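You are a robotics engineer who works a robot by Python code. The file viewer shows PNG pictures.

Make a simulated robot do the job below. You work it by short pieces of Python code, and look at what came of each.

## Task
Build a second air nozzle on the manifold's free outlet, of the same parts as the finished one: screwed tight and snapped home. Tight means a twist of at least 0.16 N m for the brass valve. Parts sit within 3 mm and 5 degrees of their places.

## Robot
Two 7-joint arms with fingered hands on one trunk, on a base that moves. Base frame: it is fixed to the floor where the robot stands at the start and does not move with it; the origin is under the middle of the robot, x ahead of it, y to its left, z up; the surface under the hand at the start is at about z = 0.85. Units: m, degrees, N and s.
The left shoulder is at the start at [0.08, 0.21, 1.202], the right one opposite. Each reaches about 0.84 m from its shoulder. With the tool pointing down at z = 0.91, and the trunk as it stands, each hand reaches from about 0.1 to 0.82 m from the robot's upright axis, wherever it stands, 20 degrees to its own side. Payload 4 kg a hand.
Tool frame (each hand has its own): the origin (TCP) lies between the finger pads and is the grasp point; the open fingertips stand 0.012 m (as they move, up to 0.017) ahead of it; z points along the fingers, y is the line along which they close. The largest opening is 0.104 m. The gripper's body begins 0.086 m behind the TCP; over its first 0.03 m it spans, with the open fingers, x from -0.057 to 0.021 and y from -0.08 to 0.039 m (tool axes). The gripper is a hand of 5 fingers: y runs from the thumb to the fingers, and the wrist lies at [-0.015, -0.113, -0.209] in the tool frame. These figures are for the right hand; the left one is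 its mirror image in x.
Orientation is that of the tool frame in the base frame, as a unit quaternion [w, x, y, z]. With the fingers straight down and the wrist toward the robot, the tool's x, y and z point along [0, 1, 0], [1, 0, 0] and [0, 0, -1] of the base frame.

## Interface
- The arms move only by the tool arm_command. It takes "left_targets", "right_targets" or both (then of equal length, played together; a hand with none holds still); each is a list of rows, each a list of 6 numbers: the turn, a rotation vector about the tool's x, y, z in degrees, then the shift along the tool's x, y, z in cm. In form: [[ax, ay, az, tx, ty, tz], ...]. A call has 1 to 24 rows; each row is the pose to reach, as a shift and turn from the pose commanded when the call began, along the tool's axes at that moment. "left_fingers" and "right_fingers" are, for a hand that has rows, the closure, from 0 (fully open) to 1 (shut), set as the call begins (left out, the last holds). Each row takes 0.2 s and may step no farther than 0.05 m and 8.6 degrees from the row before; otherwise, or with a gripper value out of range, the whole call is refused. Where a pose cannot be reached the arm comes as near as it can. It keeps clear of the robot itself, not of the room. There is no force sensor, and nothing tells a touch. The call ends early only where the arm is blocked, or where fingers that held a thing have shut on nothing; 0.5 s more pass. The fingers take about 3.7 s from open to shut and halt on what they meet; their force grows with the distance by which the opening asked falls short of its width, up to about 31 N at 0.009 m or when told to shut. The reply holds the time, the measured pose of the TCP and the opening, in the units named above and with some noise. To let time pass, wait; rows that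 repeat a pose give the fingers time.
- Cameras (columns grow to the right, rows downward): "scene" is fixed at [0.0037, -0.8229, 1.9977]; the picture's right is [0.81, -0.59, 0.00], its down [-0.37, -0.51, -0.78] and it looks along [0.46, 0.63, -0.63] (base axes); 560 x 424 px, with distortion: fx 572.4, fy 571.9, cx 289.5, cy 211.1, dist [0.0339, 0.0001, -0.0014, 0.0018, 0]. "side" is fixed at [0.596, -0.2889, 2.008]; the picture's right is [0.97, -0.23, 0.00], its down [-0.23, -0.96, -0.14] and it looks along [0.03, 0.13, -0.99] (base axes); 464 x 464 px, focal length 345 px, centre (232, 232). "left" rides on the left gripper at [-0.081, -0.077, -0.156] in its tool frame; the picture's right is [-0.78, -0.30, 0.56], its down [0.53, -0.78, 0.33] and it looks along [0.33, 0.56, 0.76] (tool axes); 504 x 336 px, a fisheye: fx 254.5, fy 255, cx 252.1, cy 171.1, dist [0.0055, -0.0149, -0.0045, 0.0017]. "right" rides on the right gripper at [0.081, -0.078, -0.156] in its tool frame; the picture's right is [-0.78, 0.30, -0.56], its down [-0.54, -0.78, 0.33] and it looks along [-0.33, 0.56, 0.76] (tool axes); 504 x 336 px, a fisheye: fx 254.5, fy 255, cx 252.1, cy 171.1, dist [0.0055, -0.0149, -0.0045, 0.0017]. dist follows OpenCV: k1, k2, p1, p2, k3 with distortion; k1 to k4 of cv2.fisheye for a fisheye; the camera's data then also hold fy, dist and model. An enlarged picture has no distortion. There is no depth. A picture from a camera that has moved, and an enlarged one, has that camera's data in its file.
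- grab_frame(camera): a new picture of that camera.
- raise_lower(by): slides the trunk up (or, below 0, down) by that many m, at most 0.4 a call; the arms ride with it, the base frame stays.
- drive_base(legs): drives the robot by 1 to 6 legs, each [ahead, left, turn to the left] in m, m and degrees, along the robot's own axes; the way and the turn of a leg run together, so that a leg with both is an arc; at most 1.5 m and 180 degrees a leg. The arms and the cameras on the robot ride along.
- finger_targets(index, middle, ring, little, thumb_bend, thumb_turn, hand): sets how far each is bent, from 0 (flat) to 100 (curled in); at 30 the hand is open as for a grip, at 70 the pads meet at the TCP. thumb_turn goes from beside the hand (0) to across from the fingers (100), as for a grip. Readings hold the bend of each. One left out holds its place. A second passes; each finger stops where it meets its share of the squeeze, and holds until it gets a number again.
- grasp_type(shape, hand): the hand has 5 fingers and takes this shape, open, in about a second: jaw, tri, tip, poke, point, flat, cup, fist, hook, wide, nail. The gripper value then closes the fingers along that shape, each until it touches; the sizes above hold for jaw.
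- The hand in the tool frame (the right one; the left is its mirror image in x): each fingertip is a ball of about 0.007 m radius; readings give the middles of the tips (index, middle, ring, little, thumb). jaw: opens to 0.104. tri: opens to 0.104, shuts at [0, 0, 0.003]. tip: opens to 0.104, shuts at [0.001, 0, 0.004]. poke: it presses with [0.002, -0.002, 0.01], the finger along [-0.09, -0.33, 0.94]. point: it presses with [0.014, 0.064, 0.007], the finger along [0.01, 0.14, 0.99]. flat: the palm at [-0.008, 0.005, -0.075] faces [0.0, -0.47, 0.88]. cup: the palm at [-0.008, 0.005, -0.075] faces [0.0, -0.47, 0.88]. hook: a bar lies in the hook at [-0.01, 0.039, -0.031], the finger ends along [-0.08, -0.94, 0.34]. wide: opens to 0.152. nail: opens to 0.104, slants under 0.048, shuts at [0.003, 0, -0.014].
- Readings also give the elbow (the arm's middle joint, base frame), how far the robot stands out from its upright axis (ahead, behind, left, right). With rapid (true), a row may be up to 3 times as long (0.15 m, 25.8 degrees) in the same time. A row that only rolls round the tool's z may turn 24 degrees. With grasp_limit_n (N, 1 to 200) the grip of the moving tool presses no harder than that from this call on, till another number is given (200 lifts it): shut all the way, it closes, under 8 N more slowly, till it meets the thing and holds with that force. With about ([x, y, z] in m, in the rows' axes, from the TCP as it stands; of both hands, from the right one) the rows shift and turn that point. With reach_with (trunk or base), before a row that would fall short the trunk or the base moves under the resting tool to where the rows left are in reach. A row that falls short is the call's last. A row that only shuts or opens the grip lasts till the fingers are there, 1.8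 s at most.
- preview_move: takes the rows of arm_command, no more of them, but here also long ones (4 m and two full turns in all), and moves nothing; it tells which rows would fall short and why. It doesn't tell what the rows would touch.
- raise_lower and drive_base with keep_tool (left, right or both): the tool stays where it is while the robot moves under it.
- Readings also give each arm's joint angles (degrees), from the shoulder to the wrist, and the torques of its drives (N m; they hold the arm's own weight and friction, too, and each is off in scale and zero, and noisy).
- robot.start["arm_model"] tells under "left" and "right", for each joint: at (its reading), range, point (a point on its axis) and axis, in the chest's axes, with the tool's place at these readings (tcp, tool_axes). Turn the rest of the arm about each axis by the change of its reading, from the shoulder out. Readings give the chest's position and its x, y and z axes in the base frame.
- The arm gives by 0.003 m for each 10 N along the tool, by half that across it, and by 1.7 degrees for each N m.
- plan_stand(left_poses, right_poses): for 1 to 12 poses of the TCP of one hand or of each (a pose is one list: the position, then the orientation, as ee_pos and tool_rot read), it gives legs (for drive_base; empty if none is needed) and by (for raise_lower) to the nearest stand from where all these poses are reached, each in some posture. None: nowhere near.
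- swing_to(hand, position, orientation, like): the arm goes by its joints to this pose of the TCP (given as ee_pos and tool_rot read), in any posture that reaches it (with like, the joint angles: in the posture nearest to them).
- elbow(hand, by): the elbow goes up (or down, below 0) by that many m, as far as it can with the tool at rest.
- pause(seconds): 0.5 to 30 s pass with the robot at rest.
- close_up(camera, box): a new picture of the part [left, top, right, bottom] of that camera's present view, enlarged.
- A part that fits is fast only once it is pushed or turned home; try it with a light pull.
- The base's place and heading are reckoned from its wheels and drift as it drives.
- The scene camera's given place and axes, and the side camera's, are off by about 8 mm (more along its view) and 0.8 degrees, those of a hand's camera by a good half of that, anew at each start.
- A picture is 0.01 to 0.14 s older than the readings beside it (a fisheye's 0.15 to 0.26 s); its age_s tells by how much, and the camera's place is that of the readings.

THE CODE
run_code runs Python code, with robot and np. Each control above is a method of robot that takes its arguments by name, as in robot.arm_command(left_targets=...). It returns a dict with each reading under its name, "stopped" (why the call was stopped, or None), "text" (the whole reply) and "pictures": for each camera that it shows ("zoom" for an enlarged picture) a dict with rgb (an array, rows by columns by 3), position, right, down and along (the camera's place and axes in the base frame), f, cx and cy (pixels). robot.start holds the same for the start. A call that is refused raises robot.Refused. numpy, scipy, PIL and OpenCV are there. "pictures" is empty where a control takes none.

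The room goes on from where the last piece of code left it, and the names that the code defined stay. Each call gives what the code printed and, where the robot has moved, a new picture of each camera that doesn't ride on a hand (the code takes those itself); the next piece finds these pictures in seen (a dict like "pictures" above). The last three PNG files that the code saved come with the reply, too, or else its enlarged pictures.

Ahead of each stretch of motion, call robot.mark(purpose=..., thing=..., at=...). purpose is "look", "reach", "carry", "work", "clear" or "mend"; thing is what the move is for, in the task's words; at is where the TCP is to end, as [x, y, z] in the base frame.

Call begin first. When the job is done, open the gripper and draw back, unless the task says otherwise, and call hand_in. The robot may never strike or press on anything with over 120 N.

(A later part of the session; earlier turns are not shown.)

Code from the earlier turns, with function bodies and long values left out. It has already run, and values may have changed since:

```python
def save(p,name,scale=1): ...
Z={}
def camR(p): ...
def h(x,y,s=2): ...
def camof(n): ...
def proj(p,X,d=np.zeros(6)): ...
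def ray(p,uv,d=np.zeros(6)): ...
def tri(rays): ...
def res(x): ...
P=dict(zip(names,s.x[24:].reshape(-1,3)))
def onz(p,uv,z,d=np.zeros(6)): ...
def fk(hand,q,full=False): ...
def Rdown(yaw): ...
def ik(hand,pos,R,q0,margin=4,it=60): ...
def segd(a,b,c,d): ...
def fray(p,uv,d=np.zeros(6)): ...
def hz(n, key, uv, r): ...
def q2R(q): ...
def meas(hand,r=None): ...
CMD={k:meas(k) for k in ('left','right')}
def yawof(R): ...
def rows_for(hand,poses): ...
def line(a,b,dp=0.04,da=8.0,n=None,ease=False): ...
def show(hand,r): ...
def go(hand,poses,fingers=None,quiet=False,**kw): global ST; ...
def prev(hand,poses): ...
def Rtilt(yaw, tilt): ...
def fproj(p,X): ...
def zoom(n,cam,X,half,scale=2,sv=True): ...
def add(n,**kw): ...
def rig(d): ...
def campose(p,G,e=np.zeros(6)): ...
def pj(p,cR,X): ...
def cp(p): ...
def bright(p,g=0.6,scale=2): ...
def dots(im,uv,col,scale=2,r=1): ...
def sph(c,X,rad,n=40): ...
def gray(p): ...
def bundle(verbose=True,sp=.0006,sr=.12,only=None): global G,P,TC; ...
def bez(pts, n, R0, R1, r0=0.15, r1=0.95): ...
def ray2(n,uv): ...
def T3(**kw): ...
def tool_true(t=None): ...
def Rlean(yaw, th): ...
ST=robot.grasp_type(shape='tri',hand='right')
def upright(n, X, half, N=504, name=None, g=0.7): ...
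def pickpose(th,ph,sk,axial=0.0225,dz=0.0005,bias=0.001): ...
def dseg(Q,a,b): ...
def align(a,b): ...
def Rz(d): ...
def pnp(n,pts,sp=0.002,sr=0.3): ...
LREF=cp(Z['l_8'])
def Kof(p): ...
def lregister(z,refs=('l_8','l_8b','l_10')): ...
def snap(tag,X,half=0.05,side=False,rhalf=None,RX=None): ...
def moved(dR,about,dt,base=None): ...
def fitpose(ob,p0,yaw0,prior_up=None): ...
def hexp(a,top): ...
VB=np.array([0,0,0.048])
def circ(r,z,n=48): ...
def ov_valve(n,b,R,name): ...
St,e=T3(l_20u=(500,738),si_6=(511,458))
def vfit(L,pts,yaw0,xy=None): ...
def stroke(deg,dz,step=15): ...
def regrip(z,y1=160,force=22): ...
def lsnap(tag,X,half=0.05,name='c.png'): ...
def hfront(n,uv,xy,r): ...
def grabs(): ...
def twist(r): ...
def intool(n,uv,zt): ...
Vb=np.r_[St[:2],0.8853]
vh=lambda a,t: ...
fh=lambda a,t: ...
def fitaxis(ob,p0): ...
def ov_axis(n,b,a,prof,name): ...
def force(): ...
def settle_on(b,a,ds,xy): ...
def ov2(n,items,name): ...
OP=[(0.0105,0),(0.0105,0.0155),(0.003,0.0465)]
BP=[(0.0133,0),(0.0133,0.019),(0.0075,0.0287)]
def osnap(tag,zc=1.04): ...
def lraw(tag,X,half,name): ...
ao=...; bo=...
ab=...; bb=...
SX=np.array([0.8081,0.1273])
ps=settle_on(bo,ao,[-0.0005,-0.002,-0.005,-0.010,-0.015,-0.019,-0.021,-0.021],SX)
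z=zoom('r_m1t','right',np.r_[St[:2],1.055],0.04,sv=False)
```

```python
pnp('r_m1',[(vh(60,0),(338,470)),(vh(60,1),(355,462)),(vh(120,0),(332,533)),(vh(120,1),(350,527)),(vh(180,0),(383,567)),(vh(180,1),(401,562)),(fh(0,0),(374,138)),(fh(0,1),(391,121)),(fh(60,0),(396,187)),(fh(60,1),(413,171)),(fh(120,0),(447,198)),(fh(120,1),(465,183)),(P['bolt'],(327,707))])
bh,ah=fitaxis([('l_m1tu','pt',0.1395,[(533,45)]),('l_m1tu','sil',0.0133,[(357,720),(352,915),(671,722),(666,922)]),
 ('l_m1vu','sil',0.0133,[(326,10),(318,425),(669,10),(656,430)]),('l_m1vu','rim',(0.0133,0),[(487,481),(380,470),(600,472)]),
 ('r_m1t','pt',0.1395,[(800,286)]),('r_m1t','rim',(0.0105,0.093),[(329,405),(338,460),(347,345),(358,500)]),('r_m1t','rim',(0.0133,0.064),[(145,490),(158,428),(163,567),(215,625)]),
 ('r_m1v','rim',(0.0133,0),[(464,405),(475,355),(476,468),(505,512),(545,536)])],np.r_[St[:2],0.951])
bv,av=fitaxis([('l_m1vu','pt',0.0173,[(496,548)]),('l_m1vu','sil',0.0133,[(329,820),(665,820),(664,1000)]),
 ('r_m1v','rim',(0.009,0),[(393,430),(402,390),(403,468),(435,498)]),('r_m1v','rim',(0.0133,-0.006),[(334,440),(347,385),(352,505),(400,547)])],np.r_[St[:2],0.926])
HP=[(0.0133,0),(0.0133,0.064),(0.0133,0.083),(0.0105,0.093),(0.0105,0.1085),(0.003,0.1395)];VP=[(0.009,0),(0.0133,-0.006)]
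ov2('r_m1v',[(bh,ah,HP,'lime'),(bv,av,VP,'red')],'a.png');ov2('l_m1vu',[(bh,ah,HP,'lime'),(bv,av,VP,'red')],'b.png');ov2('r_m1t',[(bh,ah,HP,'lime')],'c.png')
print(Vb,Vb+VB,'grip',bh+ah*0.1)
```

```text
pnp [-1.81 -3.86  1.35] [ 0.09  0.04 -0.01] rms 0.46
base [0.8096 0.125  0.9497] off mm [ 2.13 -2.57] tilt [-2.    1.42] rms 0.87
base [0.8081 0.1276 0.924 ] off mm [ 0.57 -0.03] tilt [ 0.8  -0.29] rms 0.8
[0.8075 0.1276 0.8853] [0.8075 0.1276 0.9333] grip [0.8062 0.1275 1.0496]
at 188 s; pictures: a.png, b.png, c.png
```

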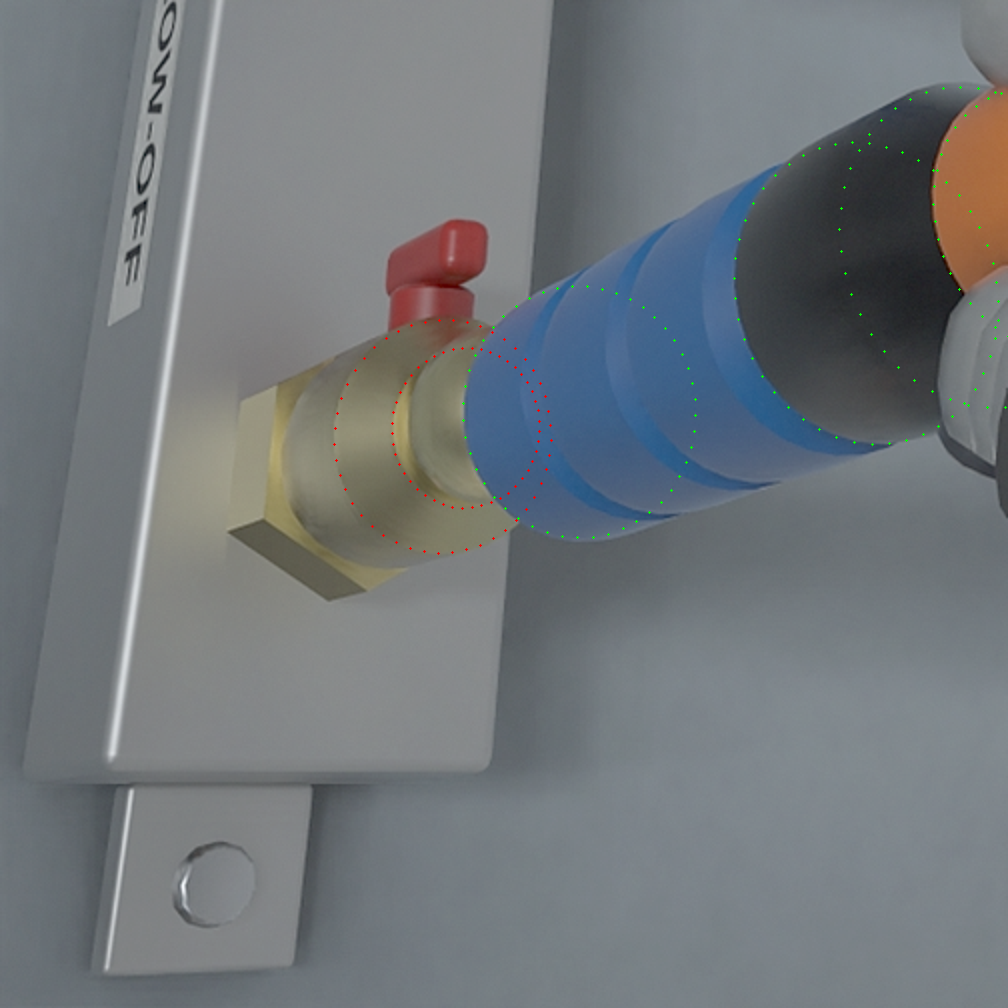

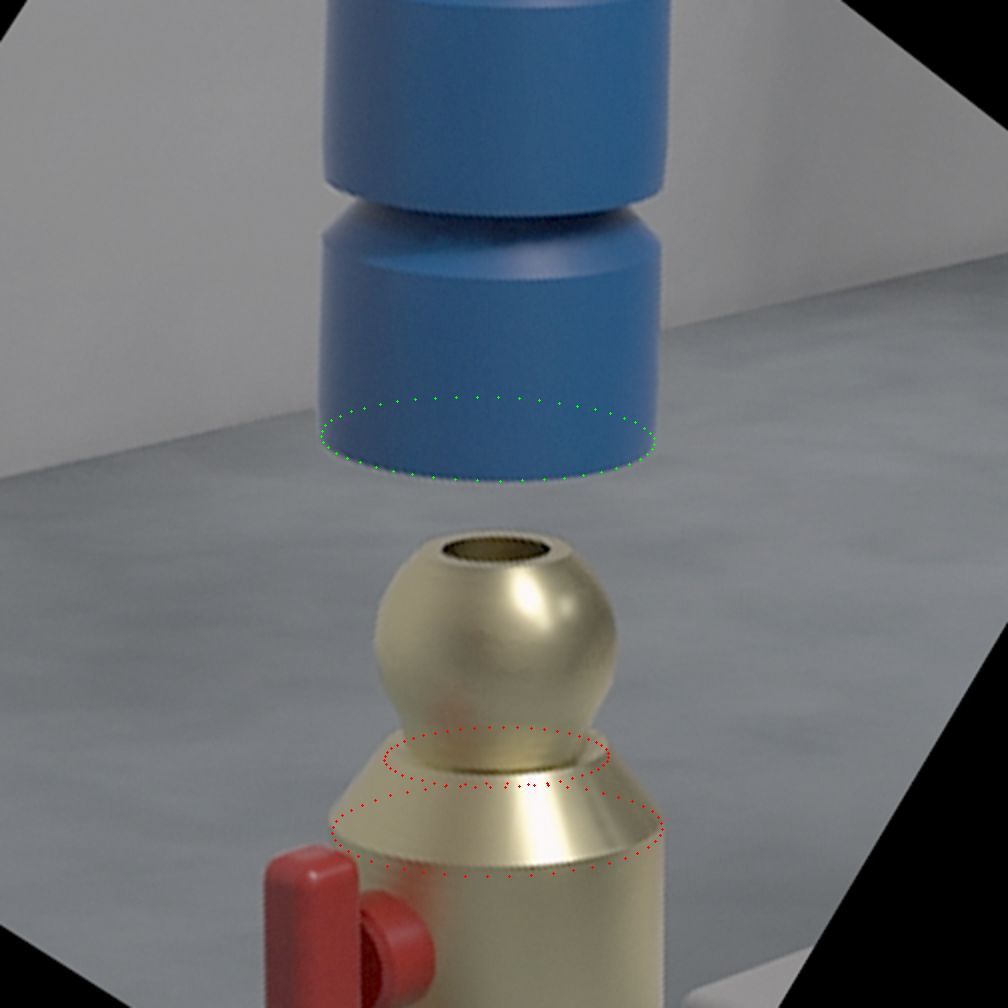

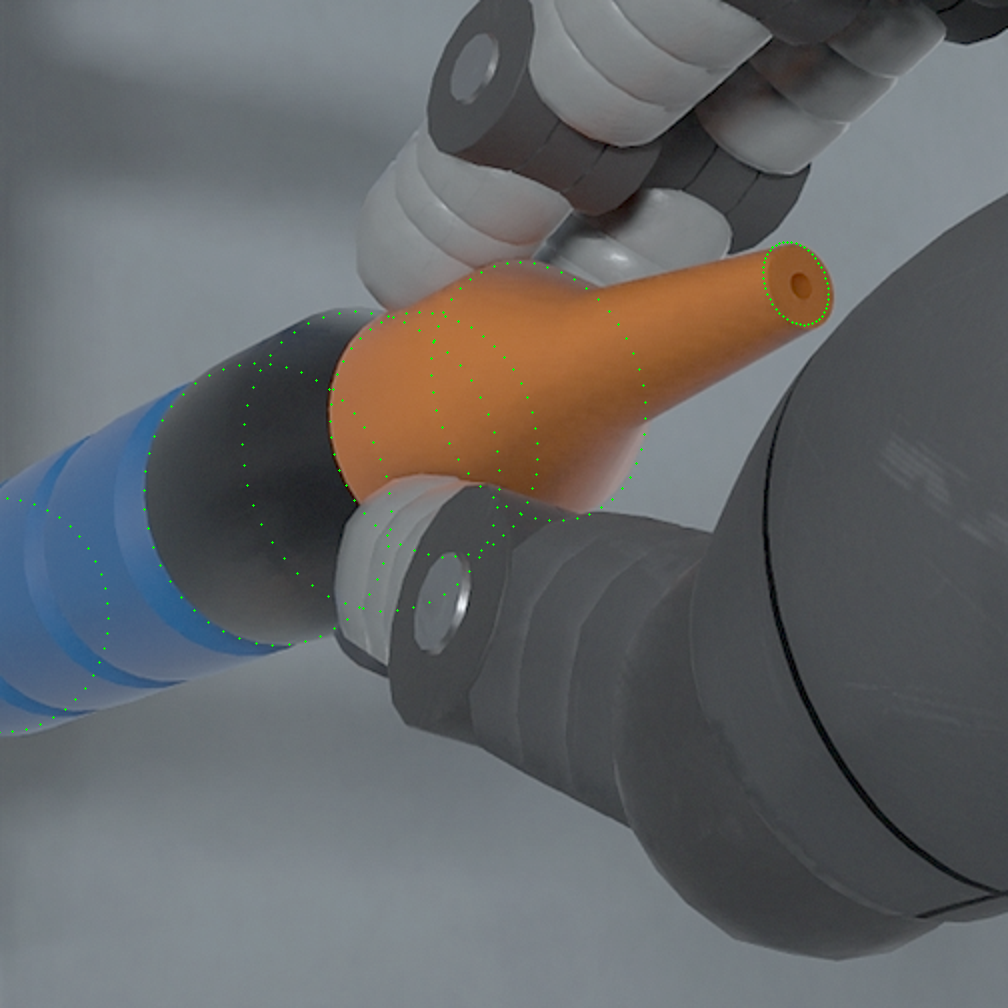

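```python
SX=np.array([0.8081,0.1274])
ps=settle_on(bh,ah,[0.0015,0.0035,0.0058,0.007,0.007],SX)
robot.mark(purpose="mend",thing="blue hose, with adapter and tip, on the brass valve",at=[float(v) for v in ps[-1][0]-[0,0,0.016]])
r=go('right',ps);TAU0=np.array(ST['right_joint torques'])
def msnap(tag,zc):
    z=zoom('r_'+tag,'right',np.r_[St[:2]+[0,0.008],zc],0.085,sv=False);bright(z).save('a.png')
    lraw(tag,np.r_[St[:2],zc+0.005],0.09,'b.png')
    z=zoom('r_'+tag+'z','right',np.r_[St[:2],zc+0.012],0.062,sv=False);bright(z).save('c.png')
    print(ST['right_fingertips'],ST['right_bend'])
msnap('m2',0.99)
```

```text
t=189.2 right pos [0.8076 0.1297 1.0484] err_mm [ 0.6  0.3 -0.8] rot_err [-0.27 -0.06 -0.09] yaw 44.9 open 0.0079 stopped None
   q [45.3, 98.1, -84.2, 109.1, 84.8, -55.7, 23.9] tau [-0.9, 8.77, 5.57, -0.27, -0.37, 1.08, -0.04] chest z 1.2018
r_m2 [123, 138, 302, 317] 583.4 372.8 83.4 [0.6927 0.1286 1.2026]
l_m2 [265, 42, 392, 169] 795.5 -40.4 505.6 [0.6802 0.5011 1.0396]
r_m2z [153, 165, 289, 302] 807.3 370.4 20.2 [0.6927 0.1286 1.2026]
[[0.0093, 0.0093, 0.0036], [-0.0089, 0.0095, 0.0036], [-0.0254, -0.0041, -0.0652], [-0.0372, -0.0061, -0.0712], [0.0006, -0.016, 0.0032]] [67.0, 68.0, 100.0, 100.0, 64.0, 100.0]
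at 189 s; pictures: scene, side, a.png, b.png, c.png
```

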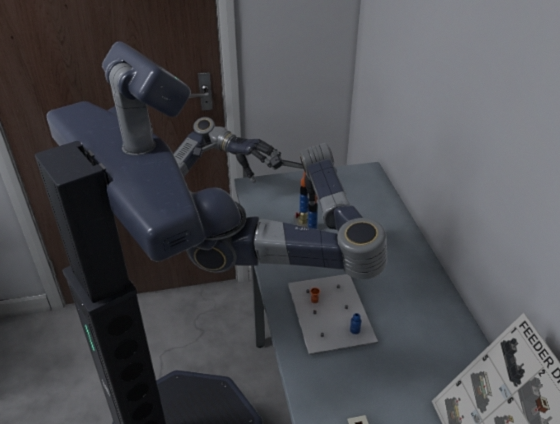

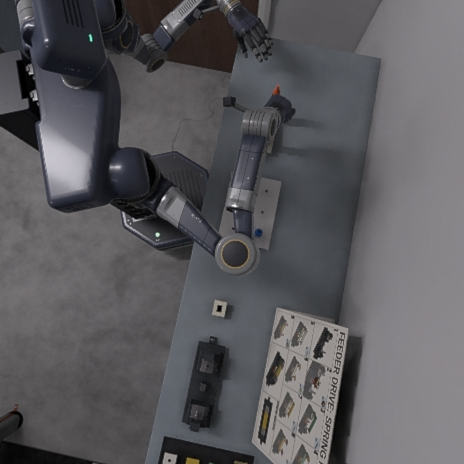

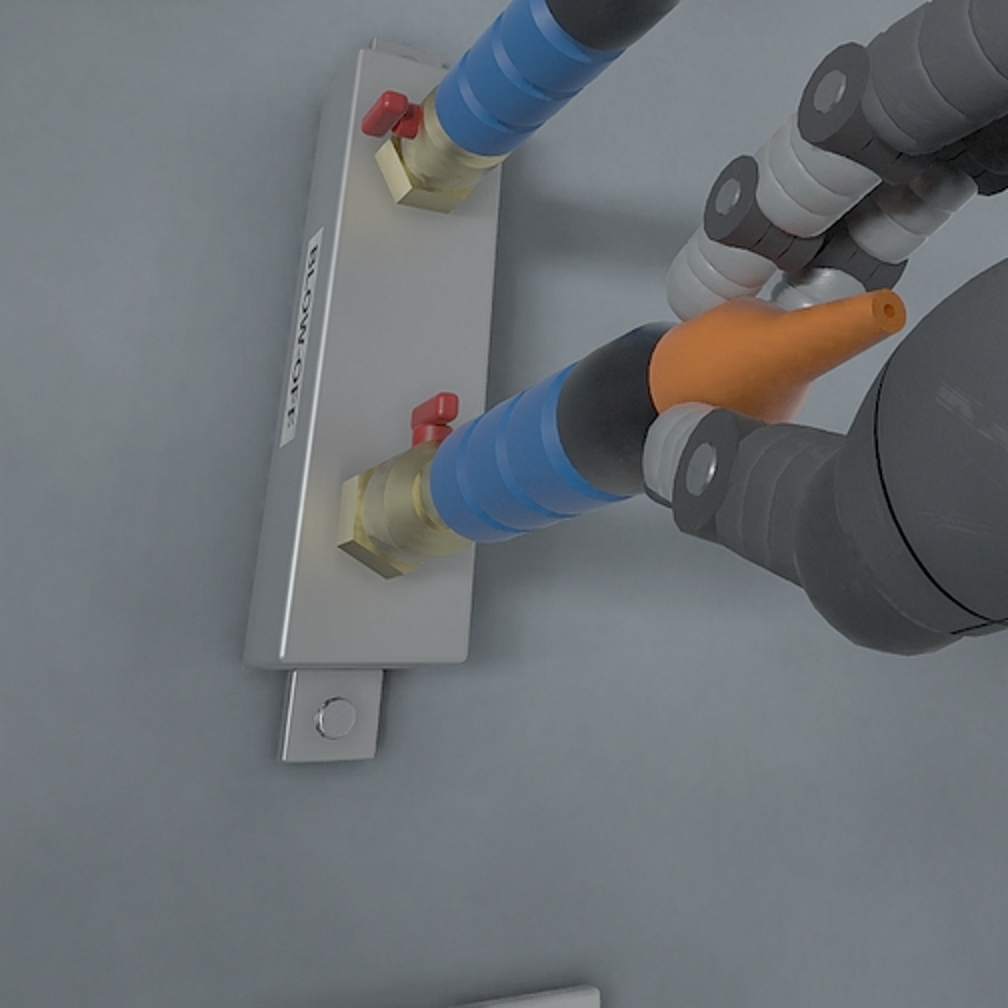

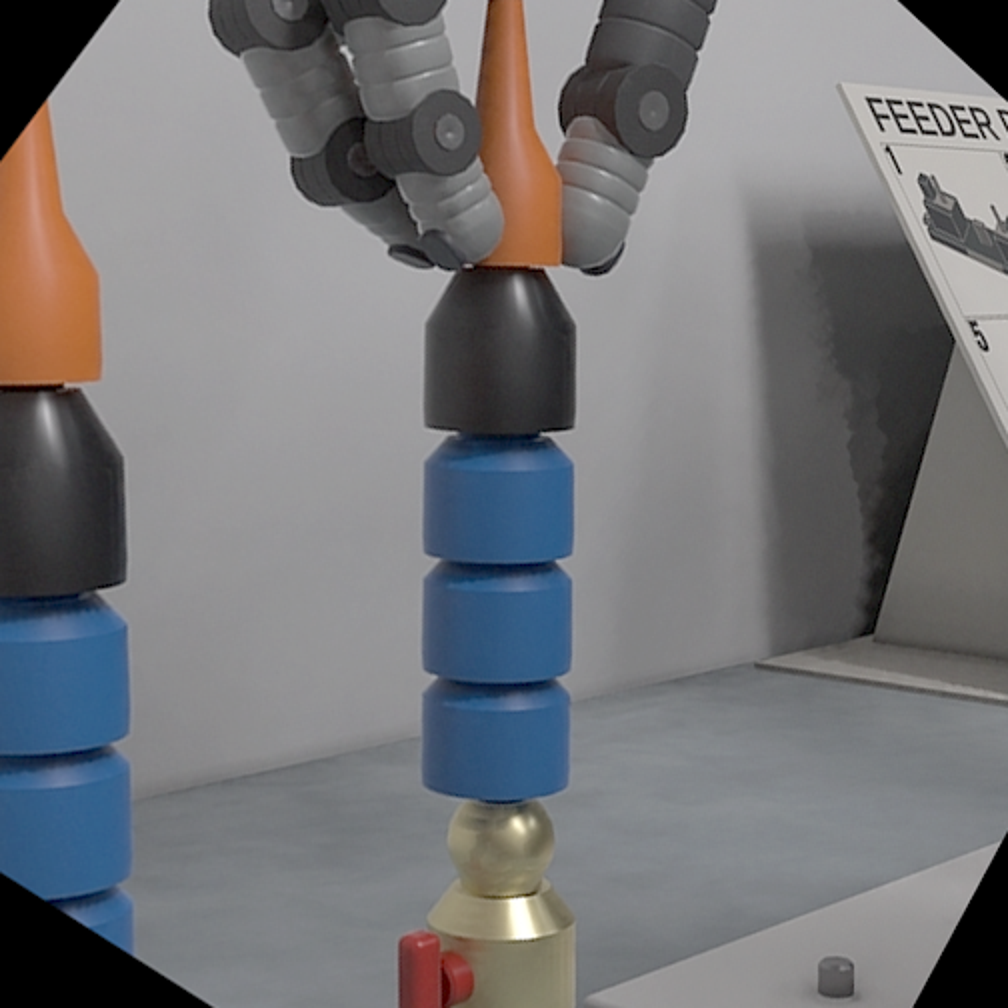

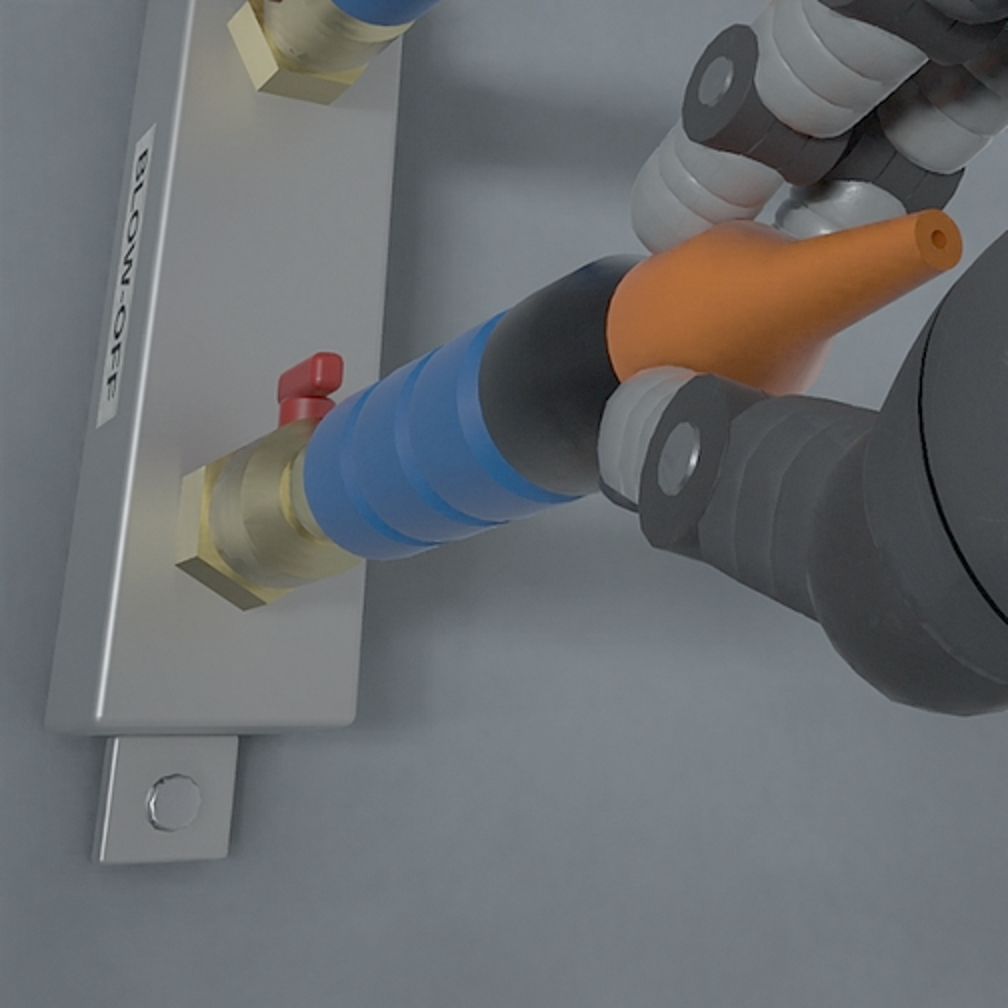

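```python
pnp('r_m2z',[(vh(60,0),(183,477)),(vh(60,1),(205,465)),(vh(120,0),(175,564)),(vh(120,1),(198,555)),(vh(180,0),(244,610)),(vh(180,1),(268,603)),(fh(0,0),(227,24)),(fh(60,0),(257,91)),(fh(60,1),(279,68)),(fh(120,0),(328,105)),(fh(120,1),(351,84)),(P['bolt'],(175,802))])
bh,ah=fitaxis([('l_m2u','sil',0.0133,[(426,325),(424,425),(576,325),(575,425),(422,780),(569,780),(424,470),(574,470)]),('l_m2u','sil',0.0105,[(562,180),(561,262)]),('l_m2u','rim',(0.0133,0),[(496,801)]),('l_m2u','rim',(0.0105,0.093),[(561,265),(510,265)]),
 ('r_m2z','pt',0.1395,[(938,239)]),('r_m2z','rim',(0.0105,0.093),[(607,320),(613,360),(621,280)]),('r_m2z','rim',(0.0133,0.064),[(478,385),(488,342),(492,440),(530,481)]),
 ('r_m2z','rim',(0.0133,0),[(303,470),(311,436),(312,514),(333,543),(360,557)])],np.r_[St[:2],0.943])
ov2('r_m2z',[(bh,ah,HP,'lime'),(bv,av,VP,'red')],'a.png');ov2('l_m2u',[(bh,ah,HP,'lime'),(bv,av,VP,'red')],'b.png')
print('mouth off',(bh[:2]-SX)*1000,'grip off',((bh+ah*0.1)[:2]-SX)*1000, tool_true()[0])
```

```text
pnp [-0.93 -3.65  2.34] [ 0.23 -0.08  0.07] rms 0.51
base [0.809  0.1271 0.9441] off mm [ 1.51 -0.48] tilt [-0.71  0.28] rms 0.98
mouth off [ 0.9233 -0.2655] grip off [-0.3116  0.2245] [0.8067 0.126  1.0507]
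at 189 s; pictures: a.png, b.png
```

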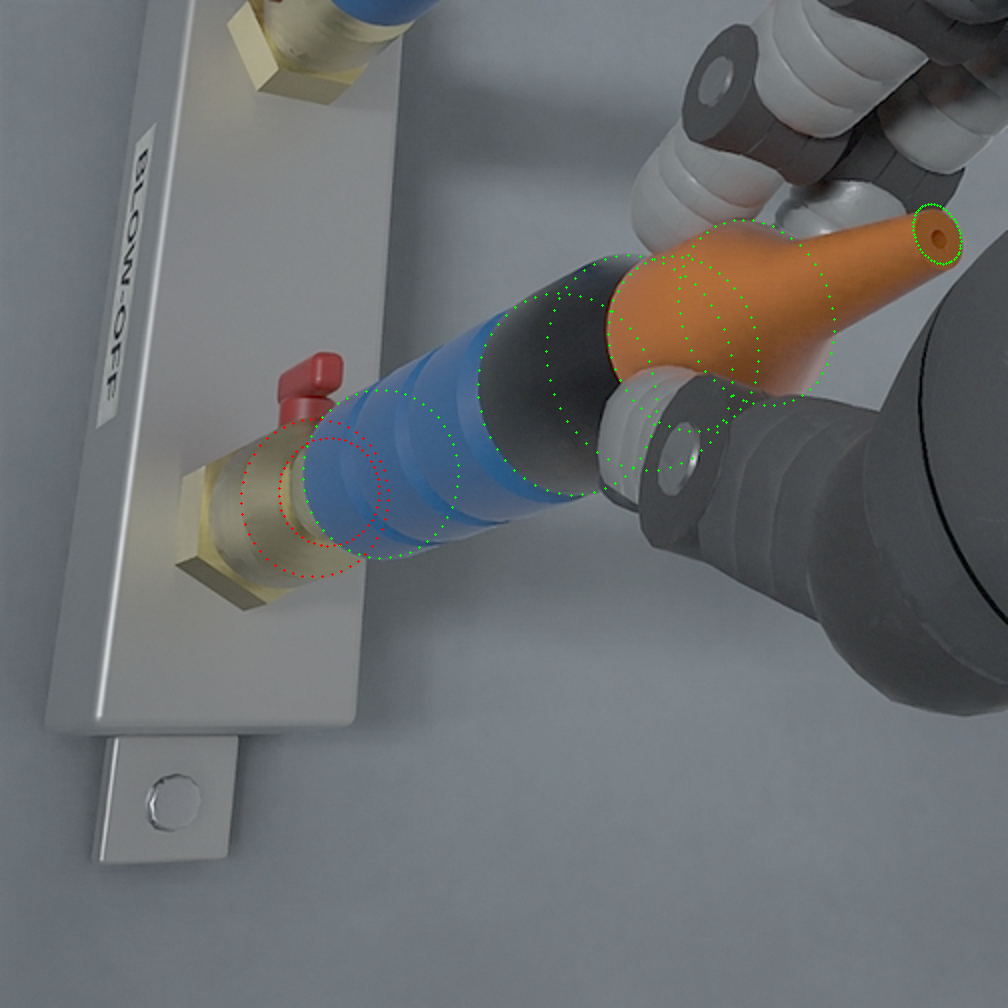

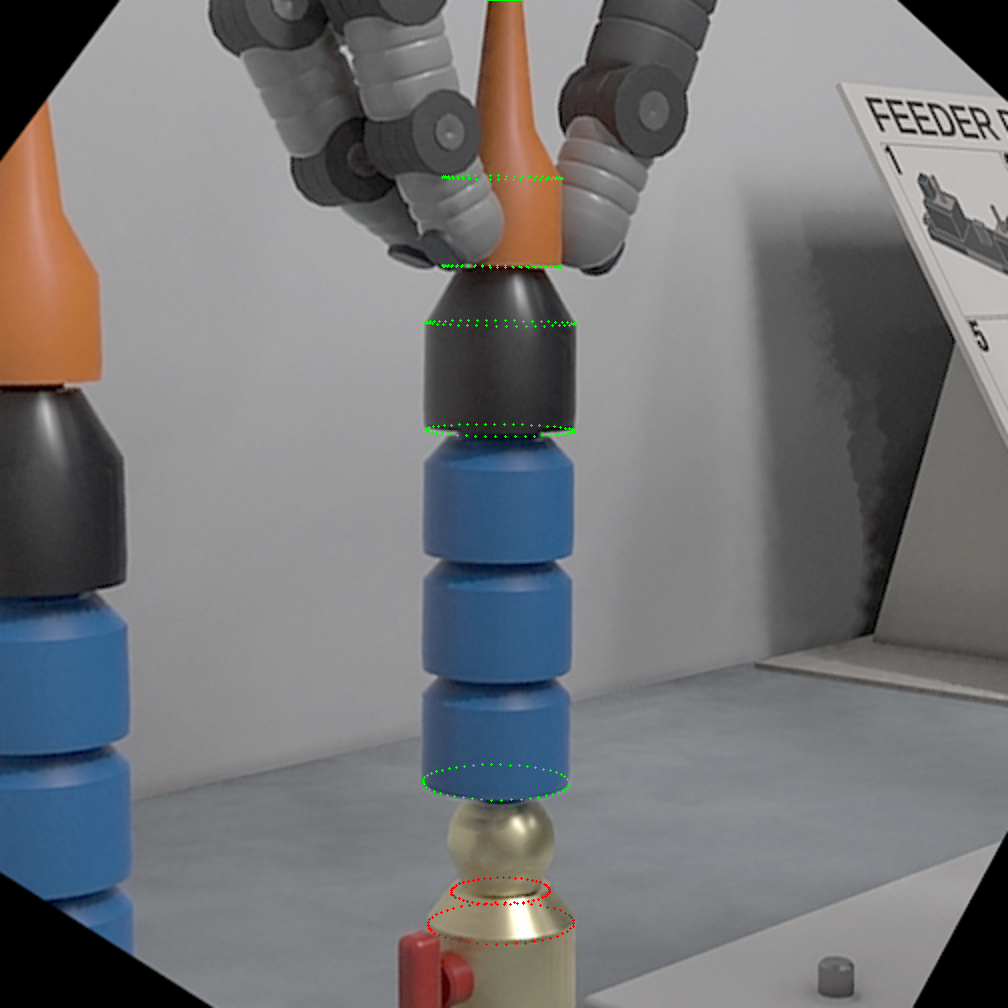

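```python
ps=settle_on(bh,ah,[0.0008,0.002,0.004,0.007,0.010,0.0125,0.014,0.014],SX)
r=go('right',ps);force()
msnap('m3',0.982)
```

```text
t=191.2 right pos [0.8084 0.1286 1.0358] err_mm [ 1.  -0.6  0.6] rot_err [-0.16 -0.43 -0.08] yaw 44.9 open 0.0079 stopped None
   q [45.5, 97.0, -86.4, 109.0, 83.8, -53.9, 23.8] tau [-0.71, 8.85, 5.62, -0.06, -0.32, 1.07, -0.07] chest z 1.2016
force by hand [-0.5 -0.5  0.6]
r_m3 [124, 134, 306, 316] 576.8 364.1 92.4 [0.6934 0.1265 1.1904]
l_m3 [269, 46, 395, 173] 798.1 -53.3 491.9 [0.6802 0.5011 1.0396]
r_m3z [155, 161, 294, 300] 802.0 356.4 33.3 [0.6934 0.1265 1.1904]
[[0.0102, 0.0081, 0.0038], [-0.0089, 0.0095, 0.0036], [-0.0254, -0.0041, -0.0652], [-0.0372, -0.0061, -0.0712], [0.0006, -0.016, 0.0032]] [67.0, 68.0, 100.0, 100.0, 64.0, 100.0]
at 191 s; pictures: scene, side, a.png, b.png, c.png
```

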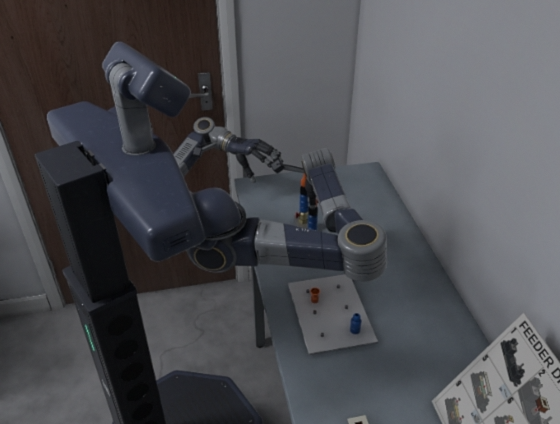

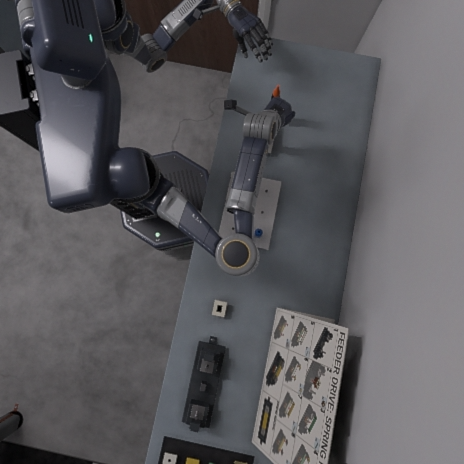

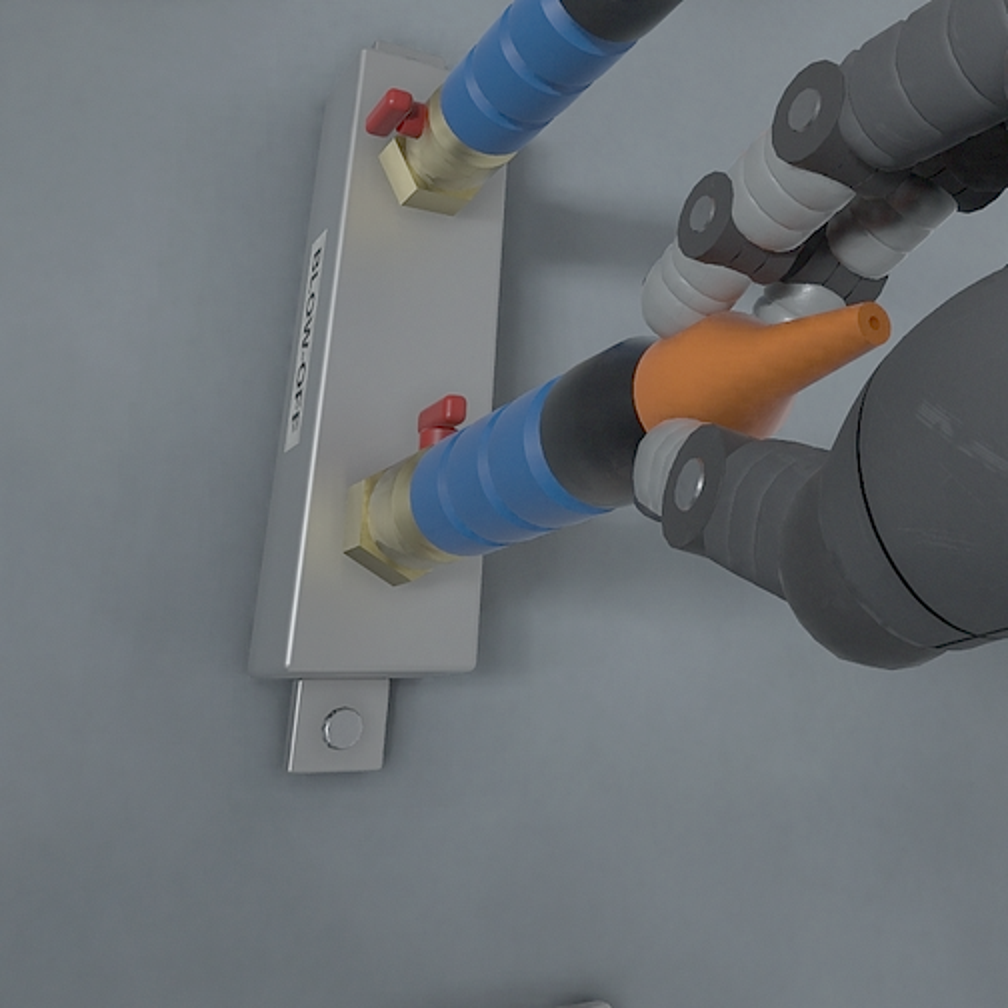

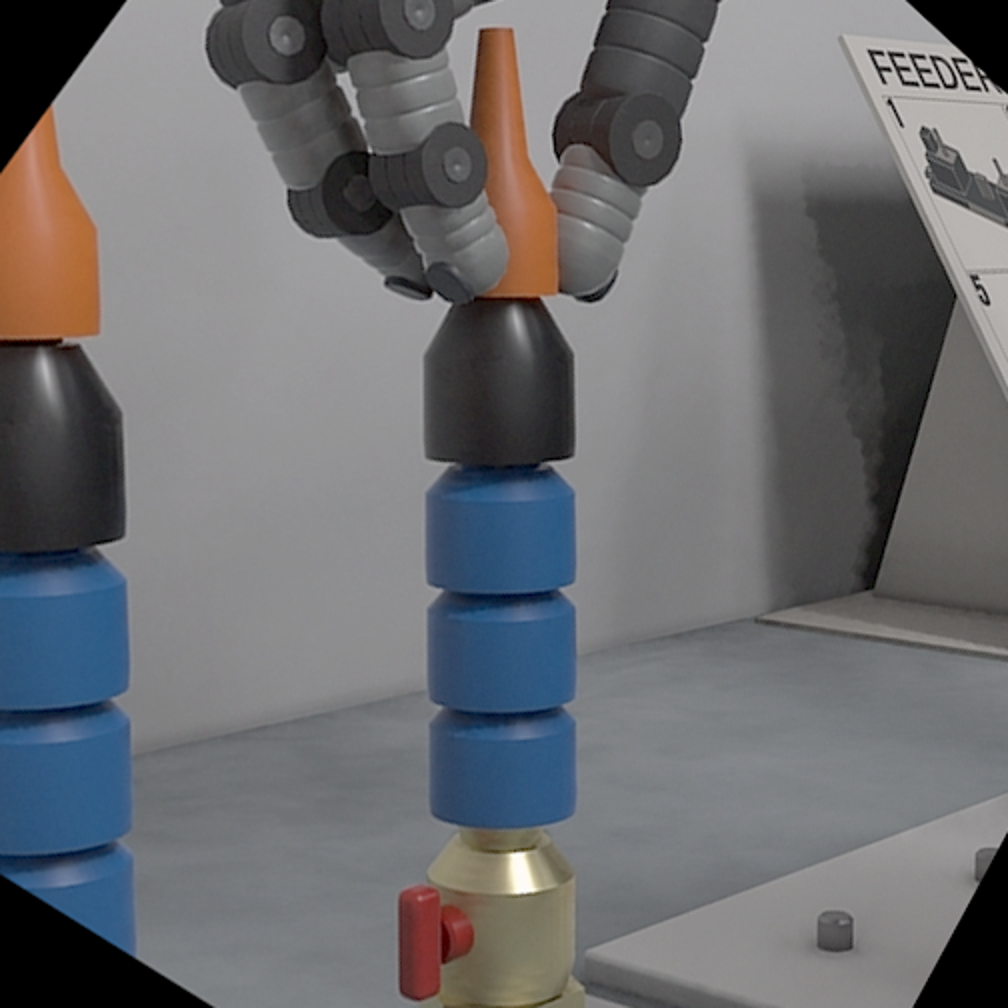

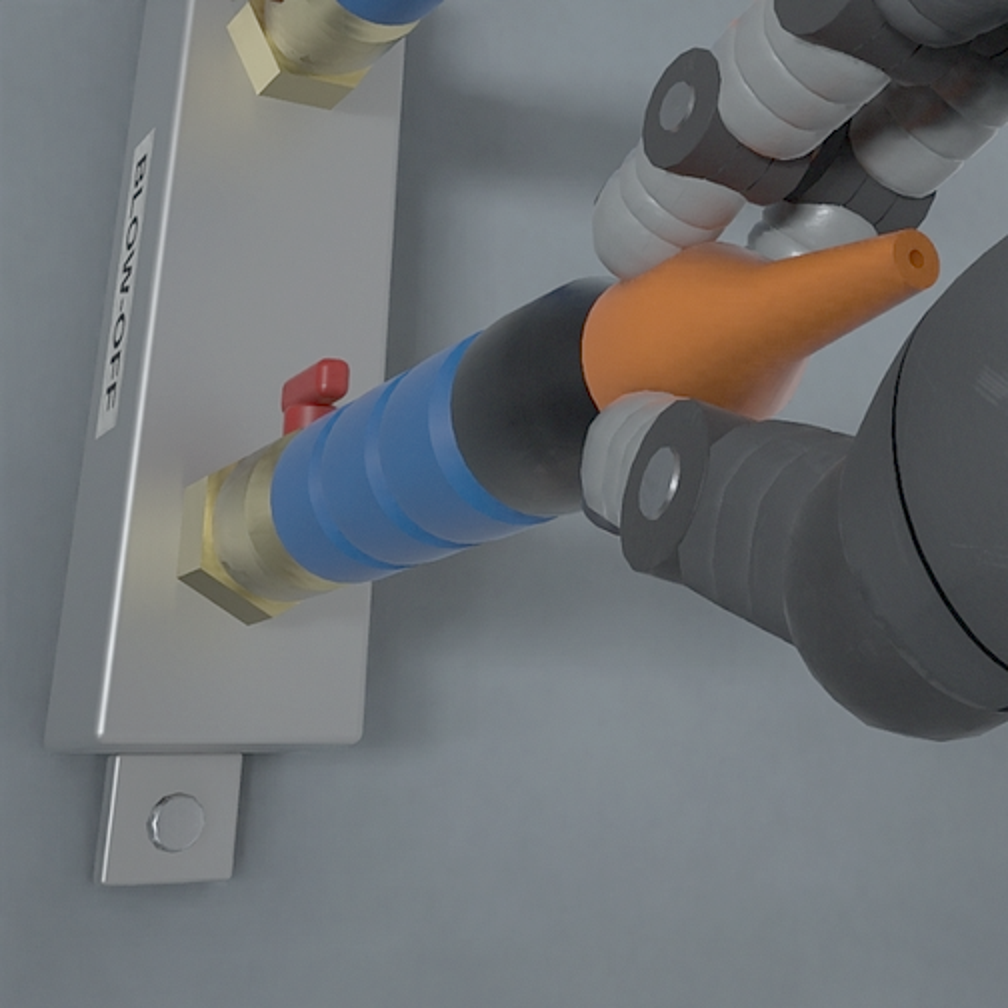

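```python
pnp('r_m3z',[(vh(60,0),(185,488)),(vh(60,1),(208,476)),(vh(120,0),(177,577)),(vh(120,1),(201,568)),(vh(180,0),(249,625)),(vh(180,1),(274,617)),(fh(0,0),(226,25)),(fh(60,0),(257,95)),(fh(60,1),(280,71)),(fh(120,0),(331,109)),(fh(120,1),(355,87)),(P['bolt'],(177,822))])
bh,ah=fitaxis([('l_m3u','pt',0.1395,[(496,28)]),('l_m3u','sil',0.0133,[(423,358),(425,455),(574,355),(574,455),(430,805),(576,805),(426,500),(575,500)]),('l_m3u','sil',0.0105,[(557,212),(557,290)]),('l_m3u','rim',(0.0133,0),[(503,829)]),('l_m3u','rim',(0.0105,0.093),[(557,294),(510,296)]),
 ('r_m3z','pt',0.1395,[(916,259)]),('r_m3z','rim',(0.0105,0.093),[(582,345),(588,385),(596,303)]),('r_m3z','rim',(0.0133,0.064),[(450,408),(460,364),(465,463),(503,503)]),
 ('r_m3z','rim',(0.0133,0),[(271,495),(279,460),(280,538),(301,567),(330,581)])],np.r_[St[:2],0.931])
ov2('r_m3z',[(bh,ah,HP,'lime'),(bv,av,VP,'red')],'a.png')
print('mouth off',(bh[:2]-SX)*1000,'grip off',((bh+ah*0.1)[:2]-SX)*1000, tool_true()[0])
lraw('m3v',np.r_[St[:2],0.93],0.04,'b.png')
print([ (k,v['t']) for k,v in Z.items() if 143<v['t']<169])
```

```text
pnp [ 0.49 -2.78  1.76] [ 0.15 -0.22  0.08] rms 0.72
base [0.8075 0.1275 0.9307] off mm [-0.   -0.09] tilt [ 0.59 -0.01] rms 0.93
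mouth off [-0.592   0.1227] grip off [0.43   0.1035] [0.8089 0.1258 1.0376]
l_m3v [325, 112, 379, 167] 1880.1 -547.3 510.1 [0.6802 0.5011 1.0396]
Traceback (most recent call last):
  File "code104", line 8, in <module>
    print([ (k,v['t']) for k,v in Z.items() if 143<v['t']<169])
                                                   ~^^^^^
KeyError: 't'
at 191 s; pictures: a.png, b.png
```

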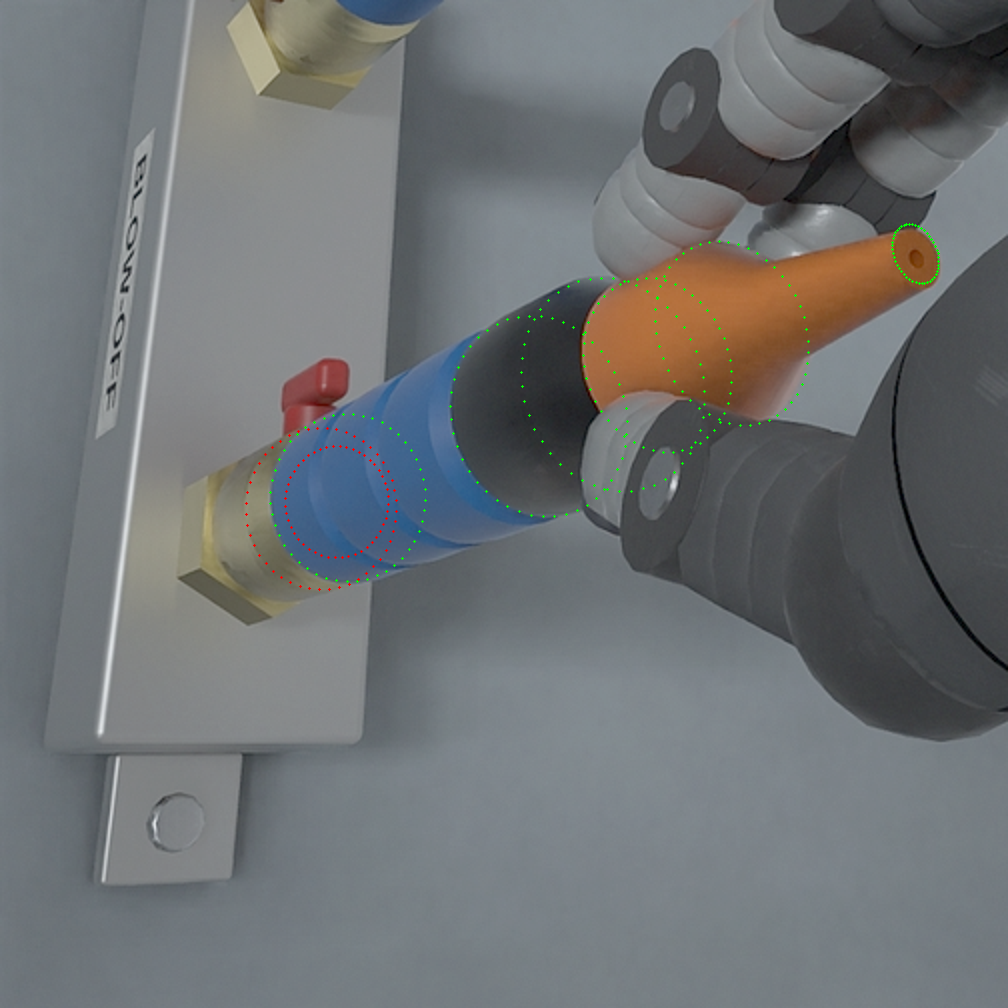

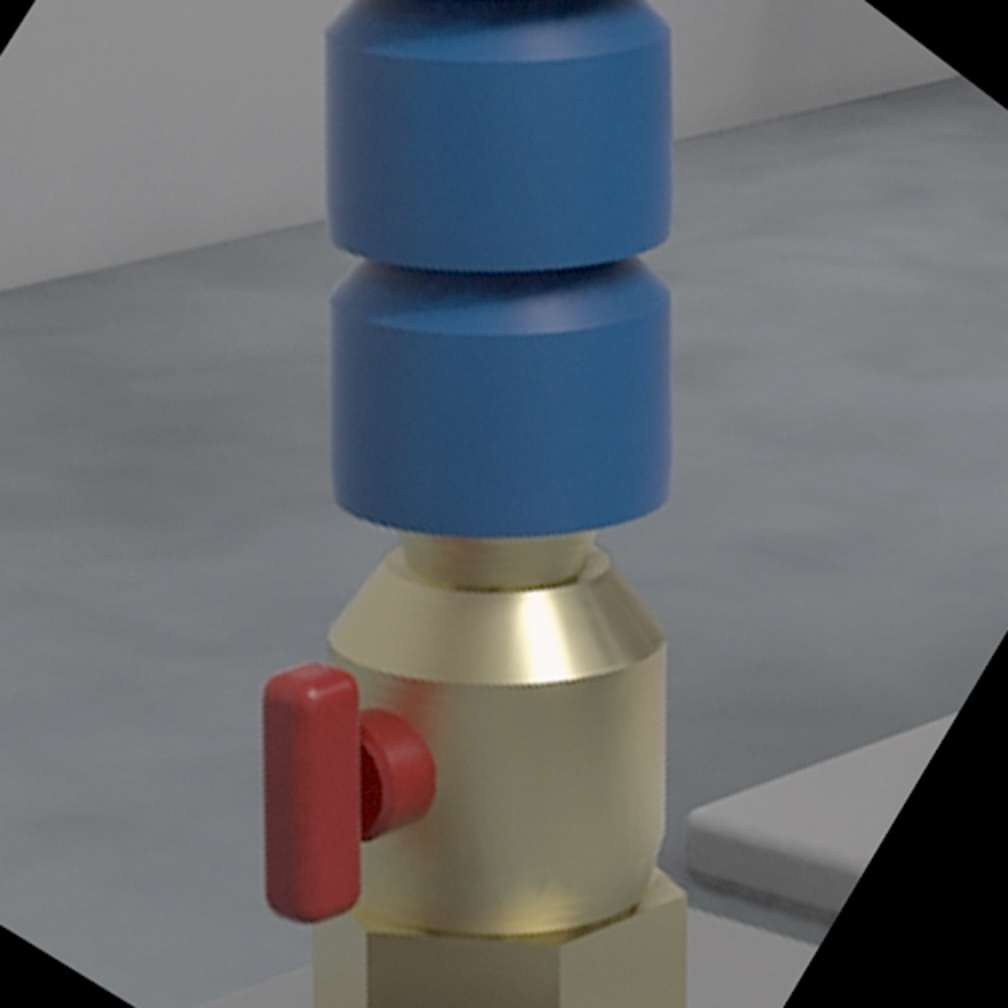

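```python
ks=[(k,v['t']) for k,v in Z.items() if 143<v.get('t',0)<169 and k.startswith('l_') and not k.endswith('u')];print(ks)
from PIL import Image,ImageDraw
tiles=[]
for k,t in ks+[('l_o1w',180.3),('l_o5v',185.5),('l_m3v',191.2)]:
    old=Z.get(k+'u');q=upright(k,np.r_[St[:2],0.935],0.03,N=250)
    if old is not None: Z[k+'u']=old
    im=Image.fromarray((255*(q['rgb']/255.)**0.6).astype('uint8'));ImageDraw.Draw(im).text((3,3),'%s %.1f'%(k,t),fill='yellow');tiles.append(im)
W=Image.new('RGB',(1000,250*((len(tiles)+3)//4)))
for i,im in enumerate(tiles): W.paste(im,(250*(i%4),250*(i//4)))
W.save('a.png')
```

```text
[('l_42', 143.7), ('l_43', 146.2), ('l_44', 147.6), ('l_45', 148.7), ('l_50', 155.4), ('l_51', 157.7), ('l_52', 162.3), ('l_53', 164.0), ('l_54', 165.5), ('l_55', 166.6)]
at 191 s; pictures: a.png
```

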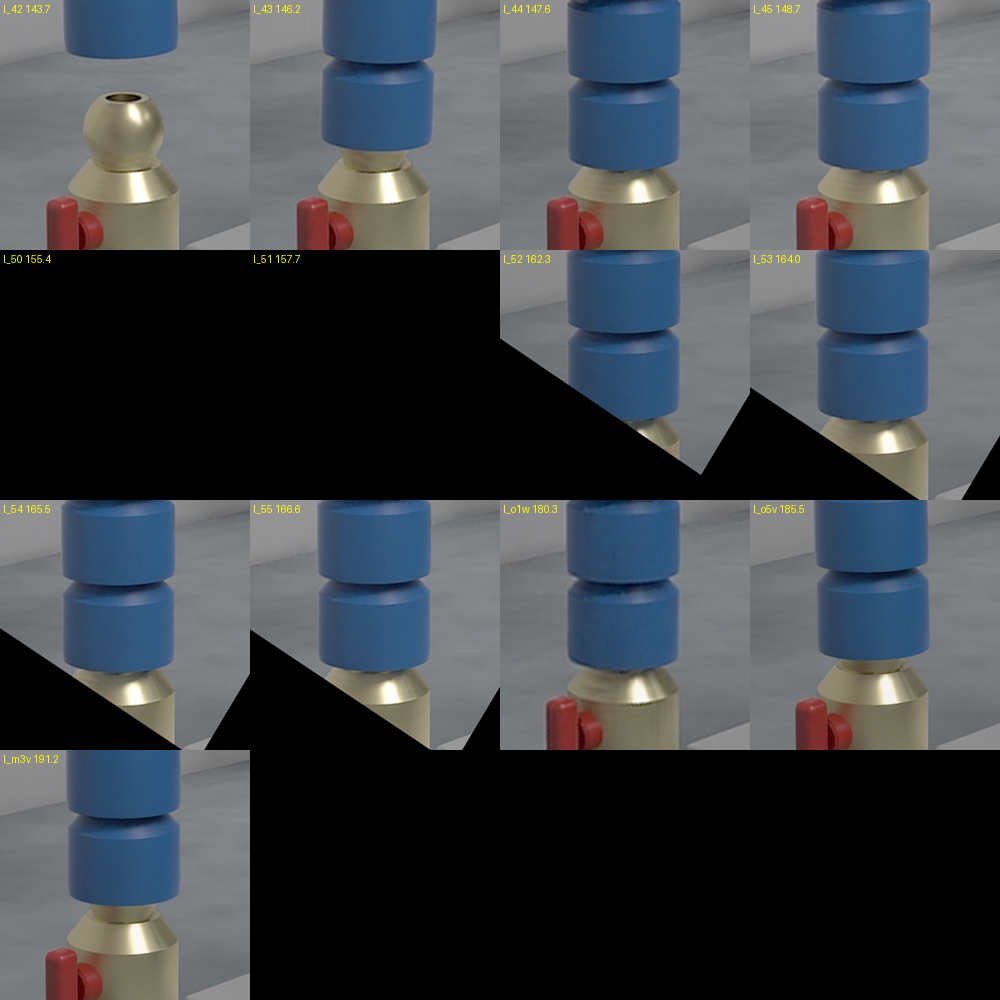

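```python
pc,Rc=CMD['right'];NEUT=pc+[-0.0003,0,-0.0038]
robot.mark(purpose="mend",thing="blue hose, with adapter and tip, on the brass valve",at=[float(v) for v in NEUT])
r=go('right',[(pc+[-0.0003*min(1,(i+1)/2),0,-d],Rc) for i,d in enumerate((0.0015,0.0035,0.0055,0.0075,0.009,0.0098,0.0098))]);force()
msnap('m4',0.982)
```

```text
t=192.8 right pos [0.8082 0.1285 1.0301] err_mm [ 1.1 -0.7  4.7] rot_err [ 0.14 -0.3  -0.18] yaw 44.8 open 0.0079 stopped None
   q [45.4, 96.1, -87.0, 108.9, 82.9, -53.4, 23.8] tau [-1.81, 6.91, 1.44, 0.53, 0.17, -0.19, -0.2] chest z 1.2025
force by hand [ -0.7   0.9 -11.7]
r_m4 [123, 130, 309, 316] 563.8 359.3 100.7 [0.6946 0.1245 1.1855]
l_m4 [268, 47, 394, 173] 802.7 -50.3 490.4 [0.679  0.5011 1.0387]
r_m4z [154, 158, 296, 300] 785.9 352.9 42.3 [0.6946 0.1245 1.1855]
[[0.0102, 0.0081, 0.0038], [-0.0089, 0.0095, 0.0036], [-0.0254, -0.0041, -0.0652], [-0.0372, -0.0061, -0.0712], [-0.0004, -0.0167, 0.0031]] [67.0, 68.0, 100.0, 100.0, 64.0, 100.0]
at 193 s; pictures: scene, side, a.png, b.png, c.png
```

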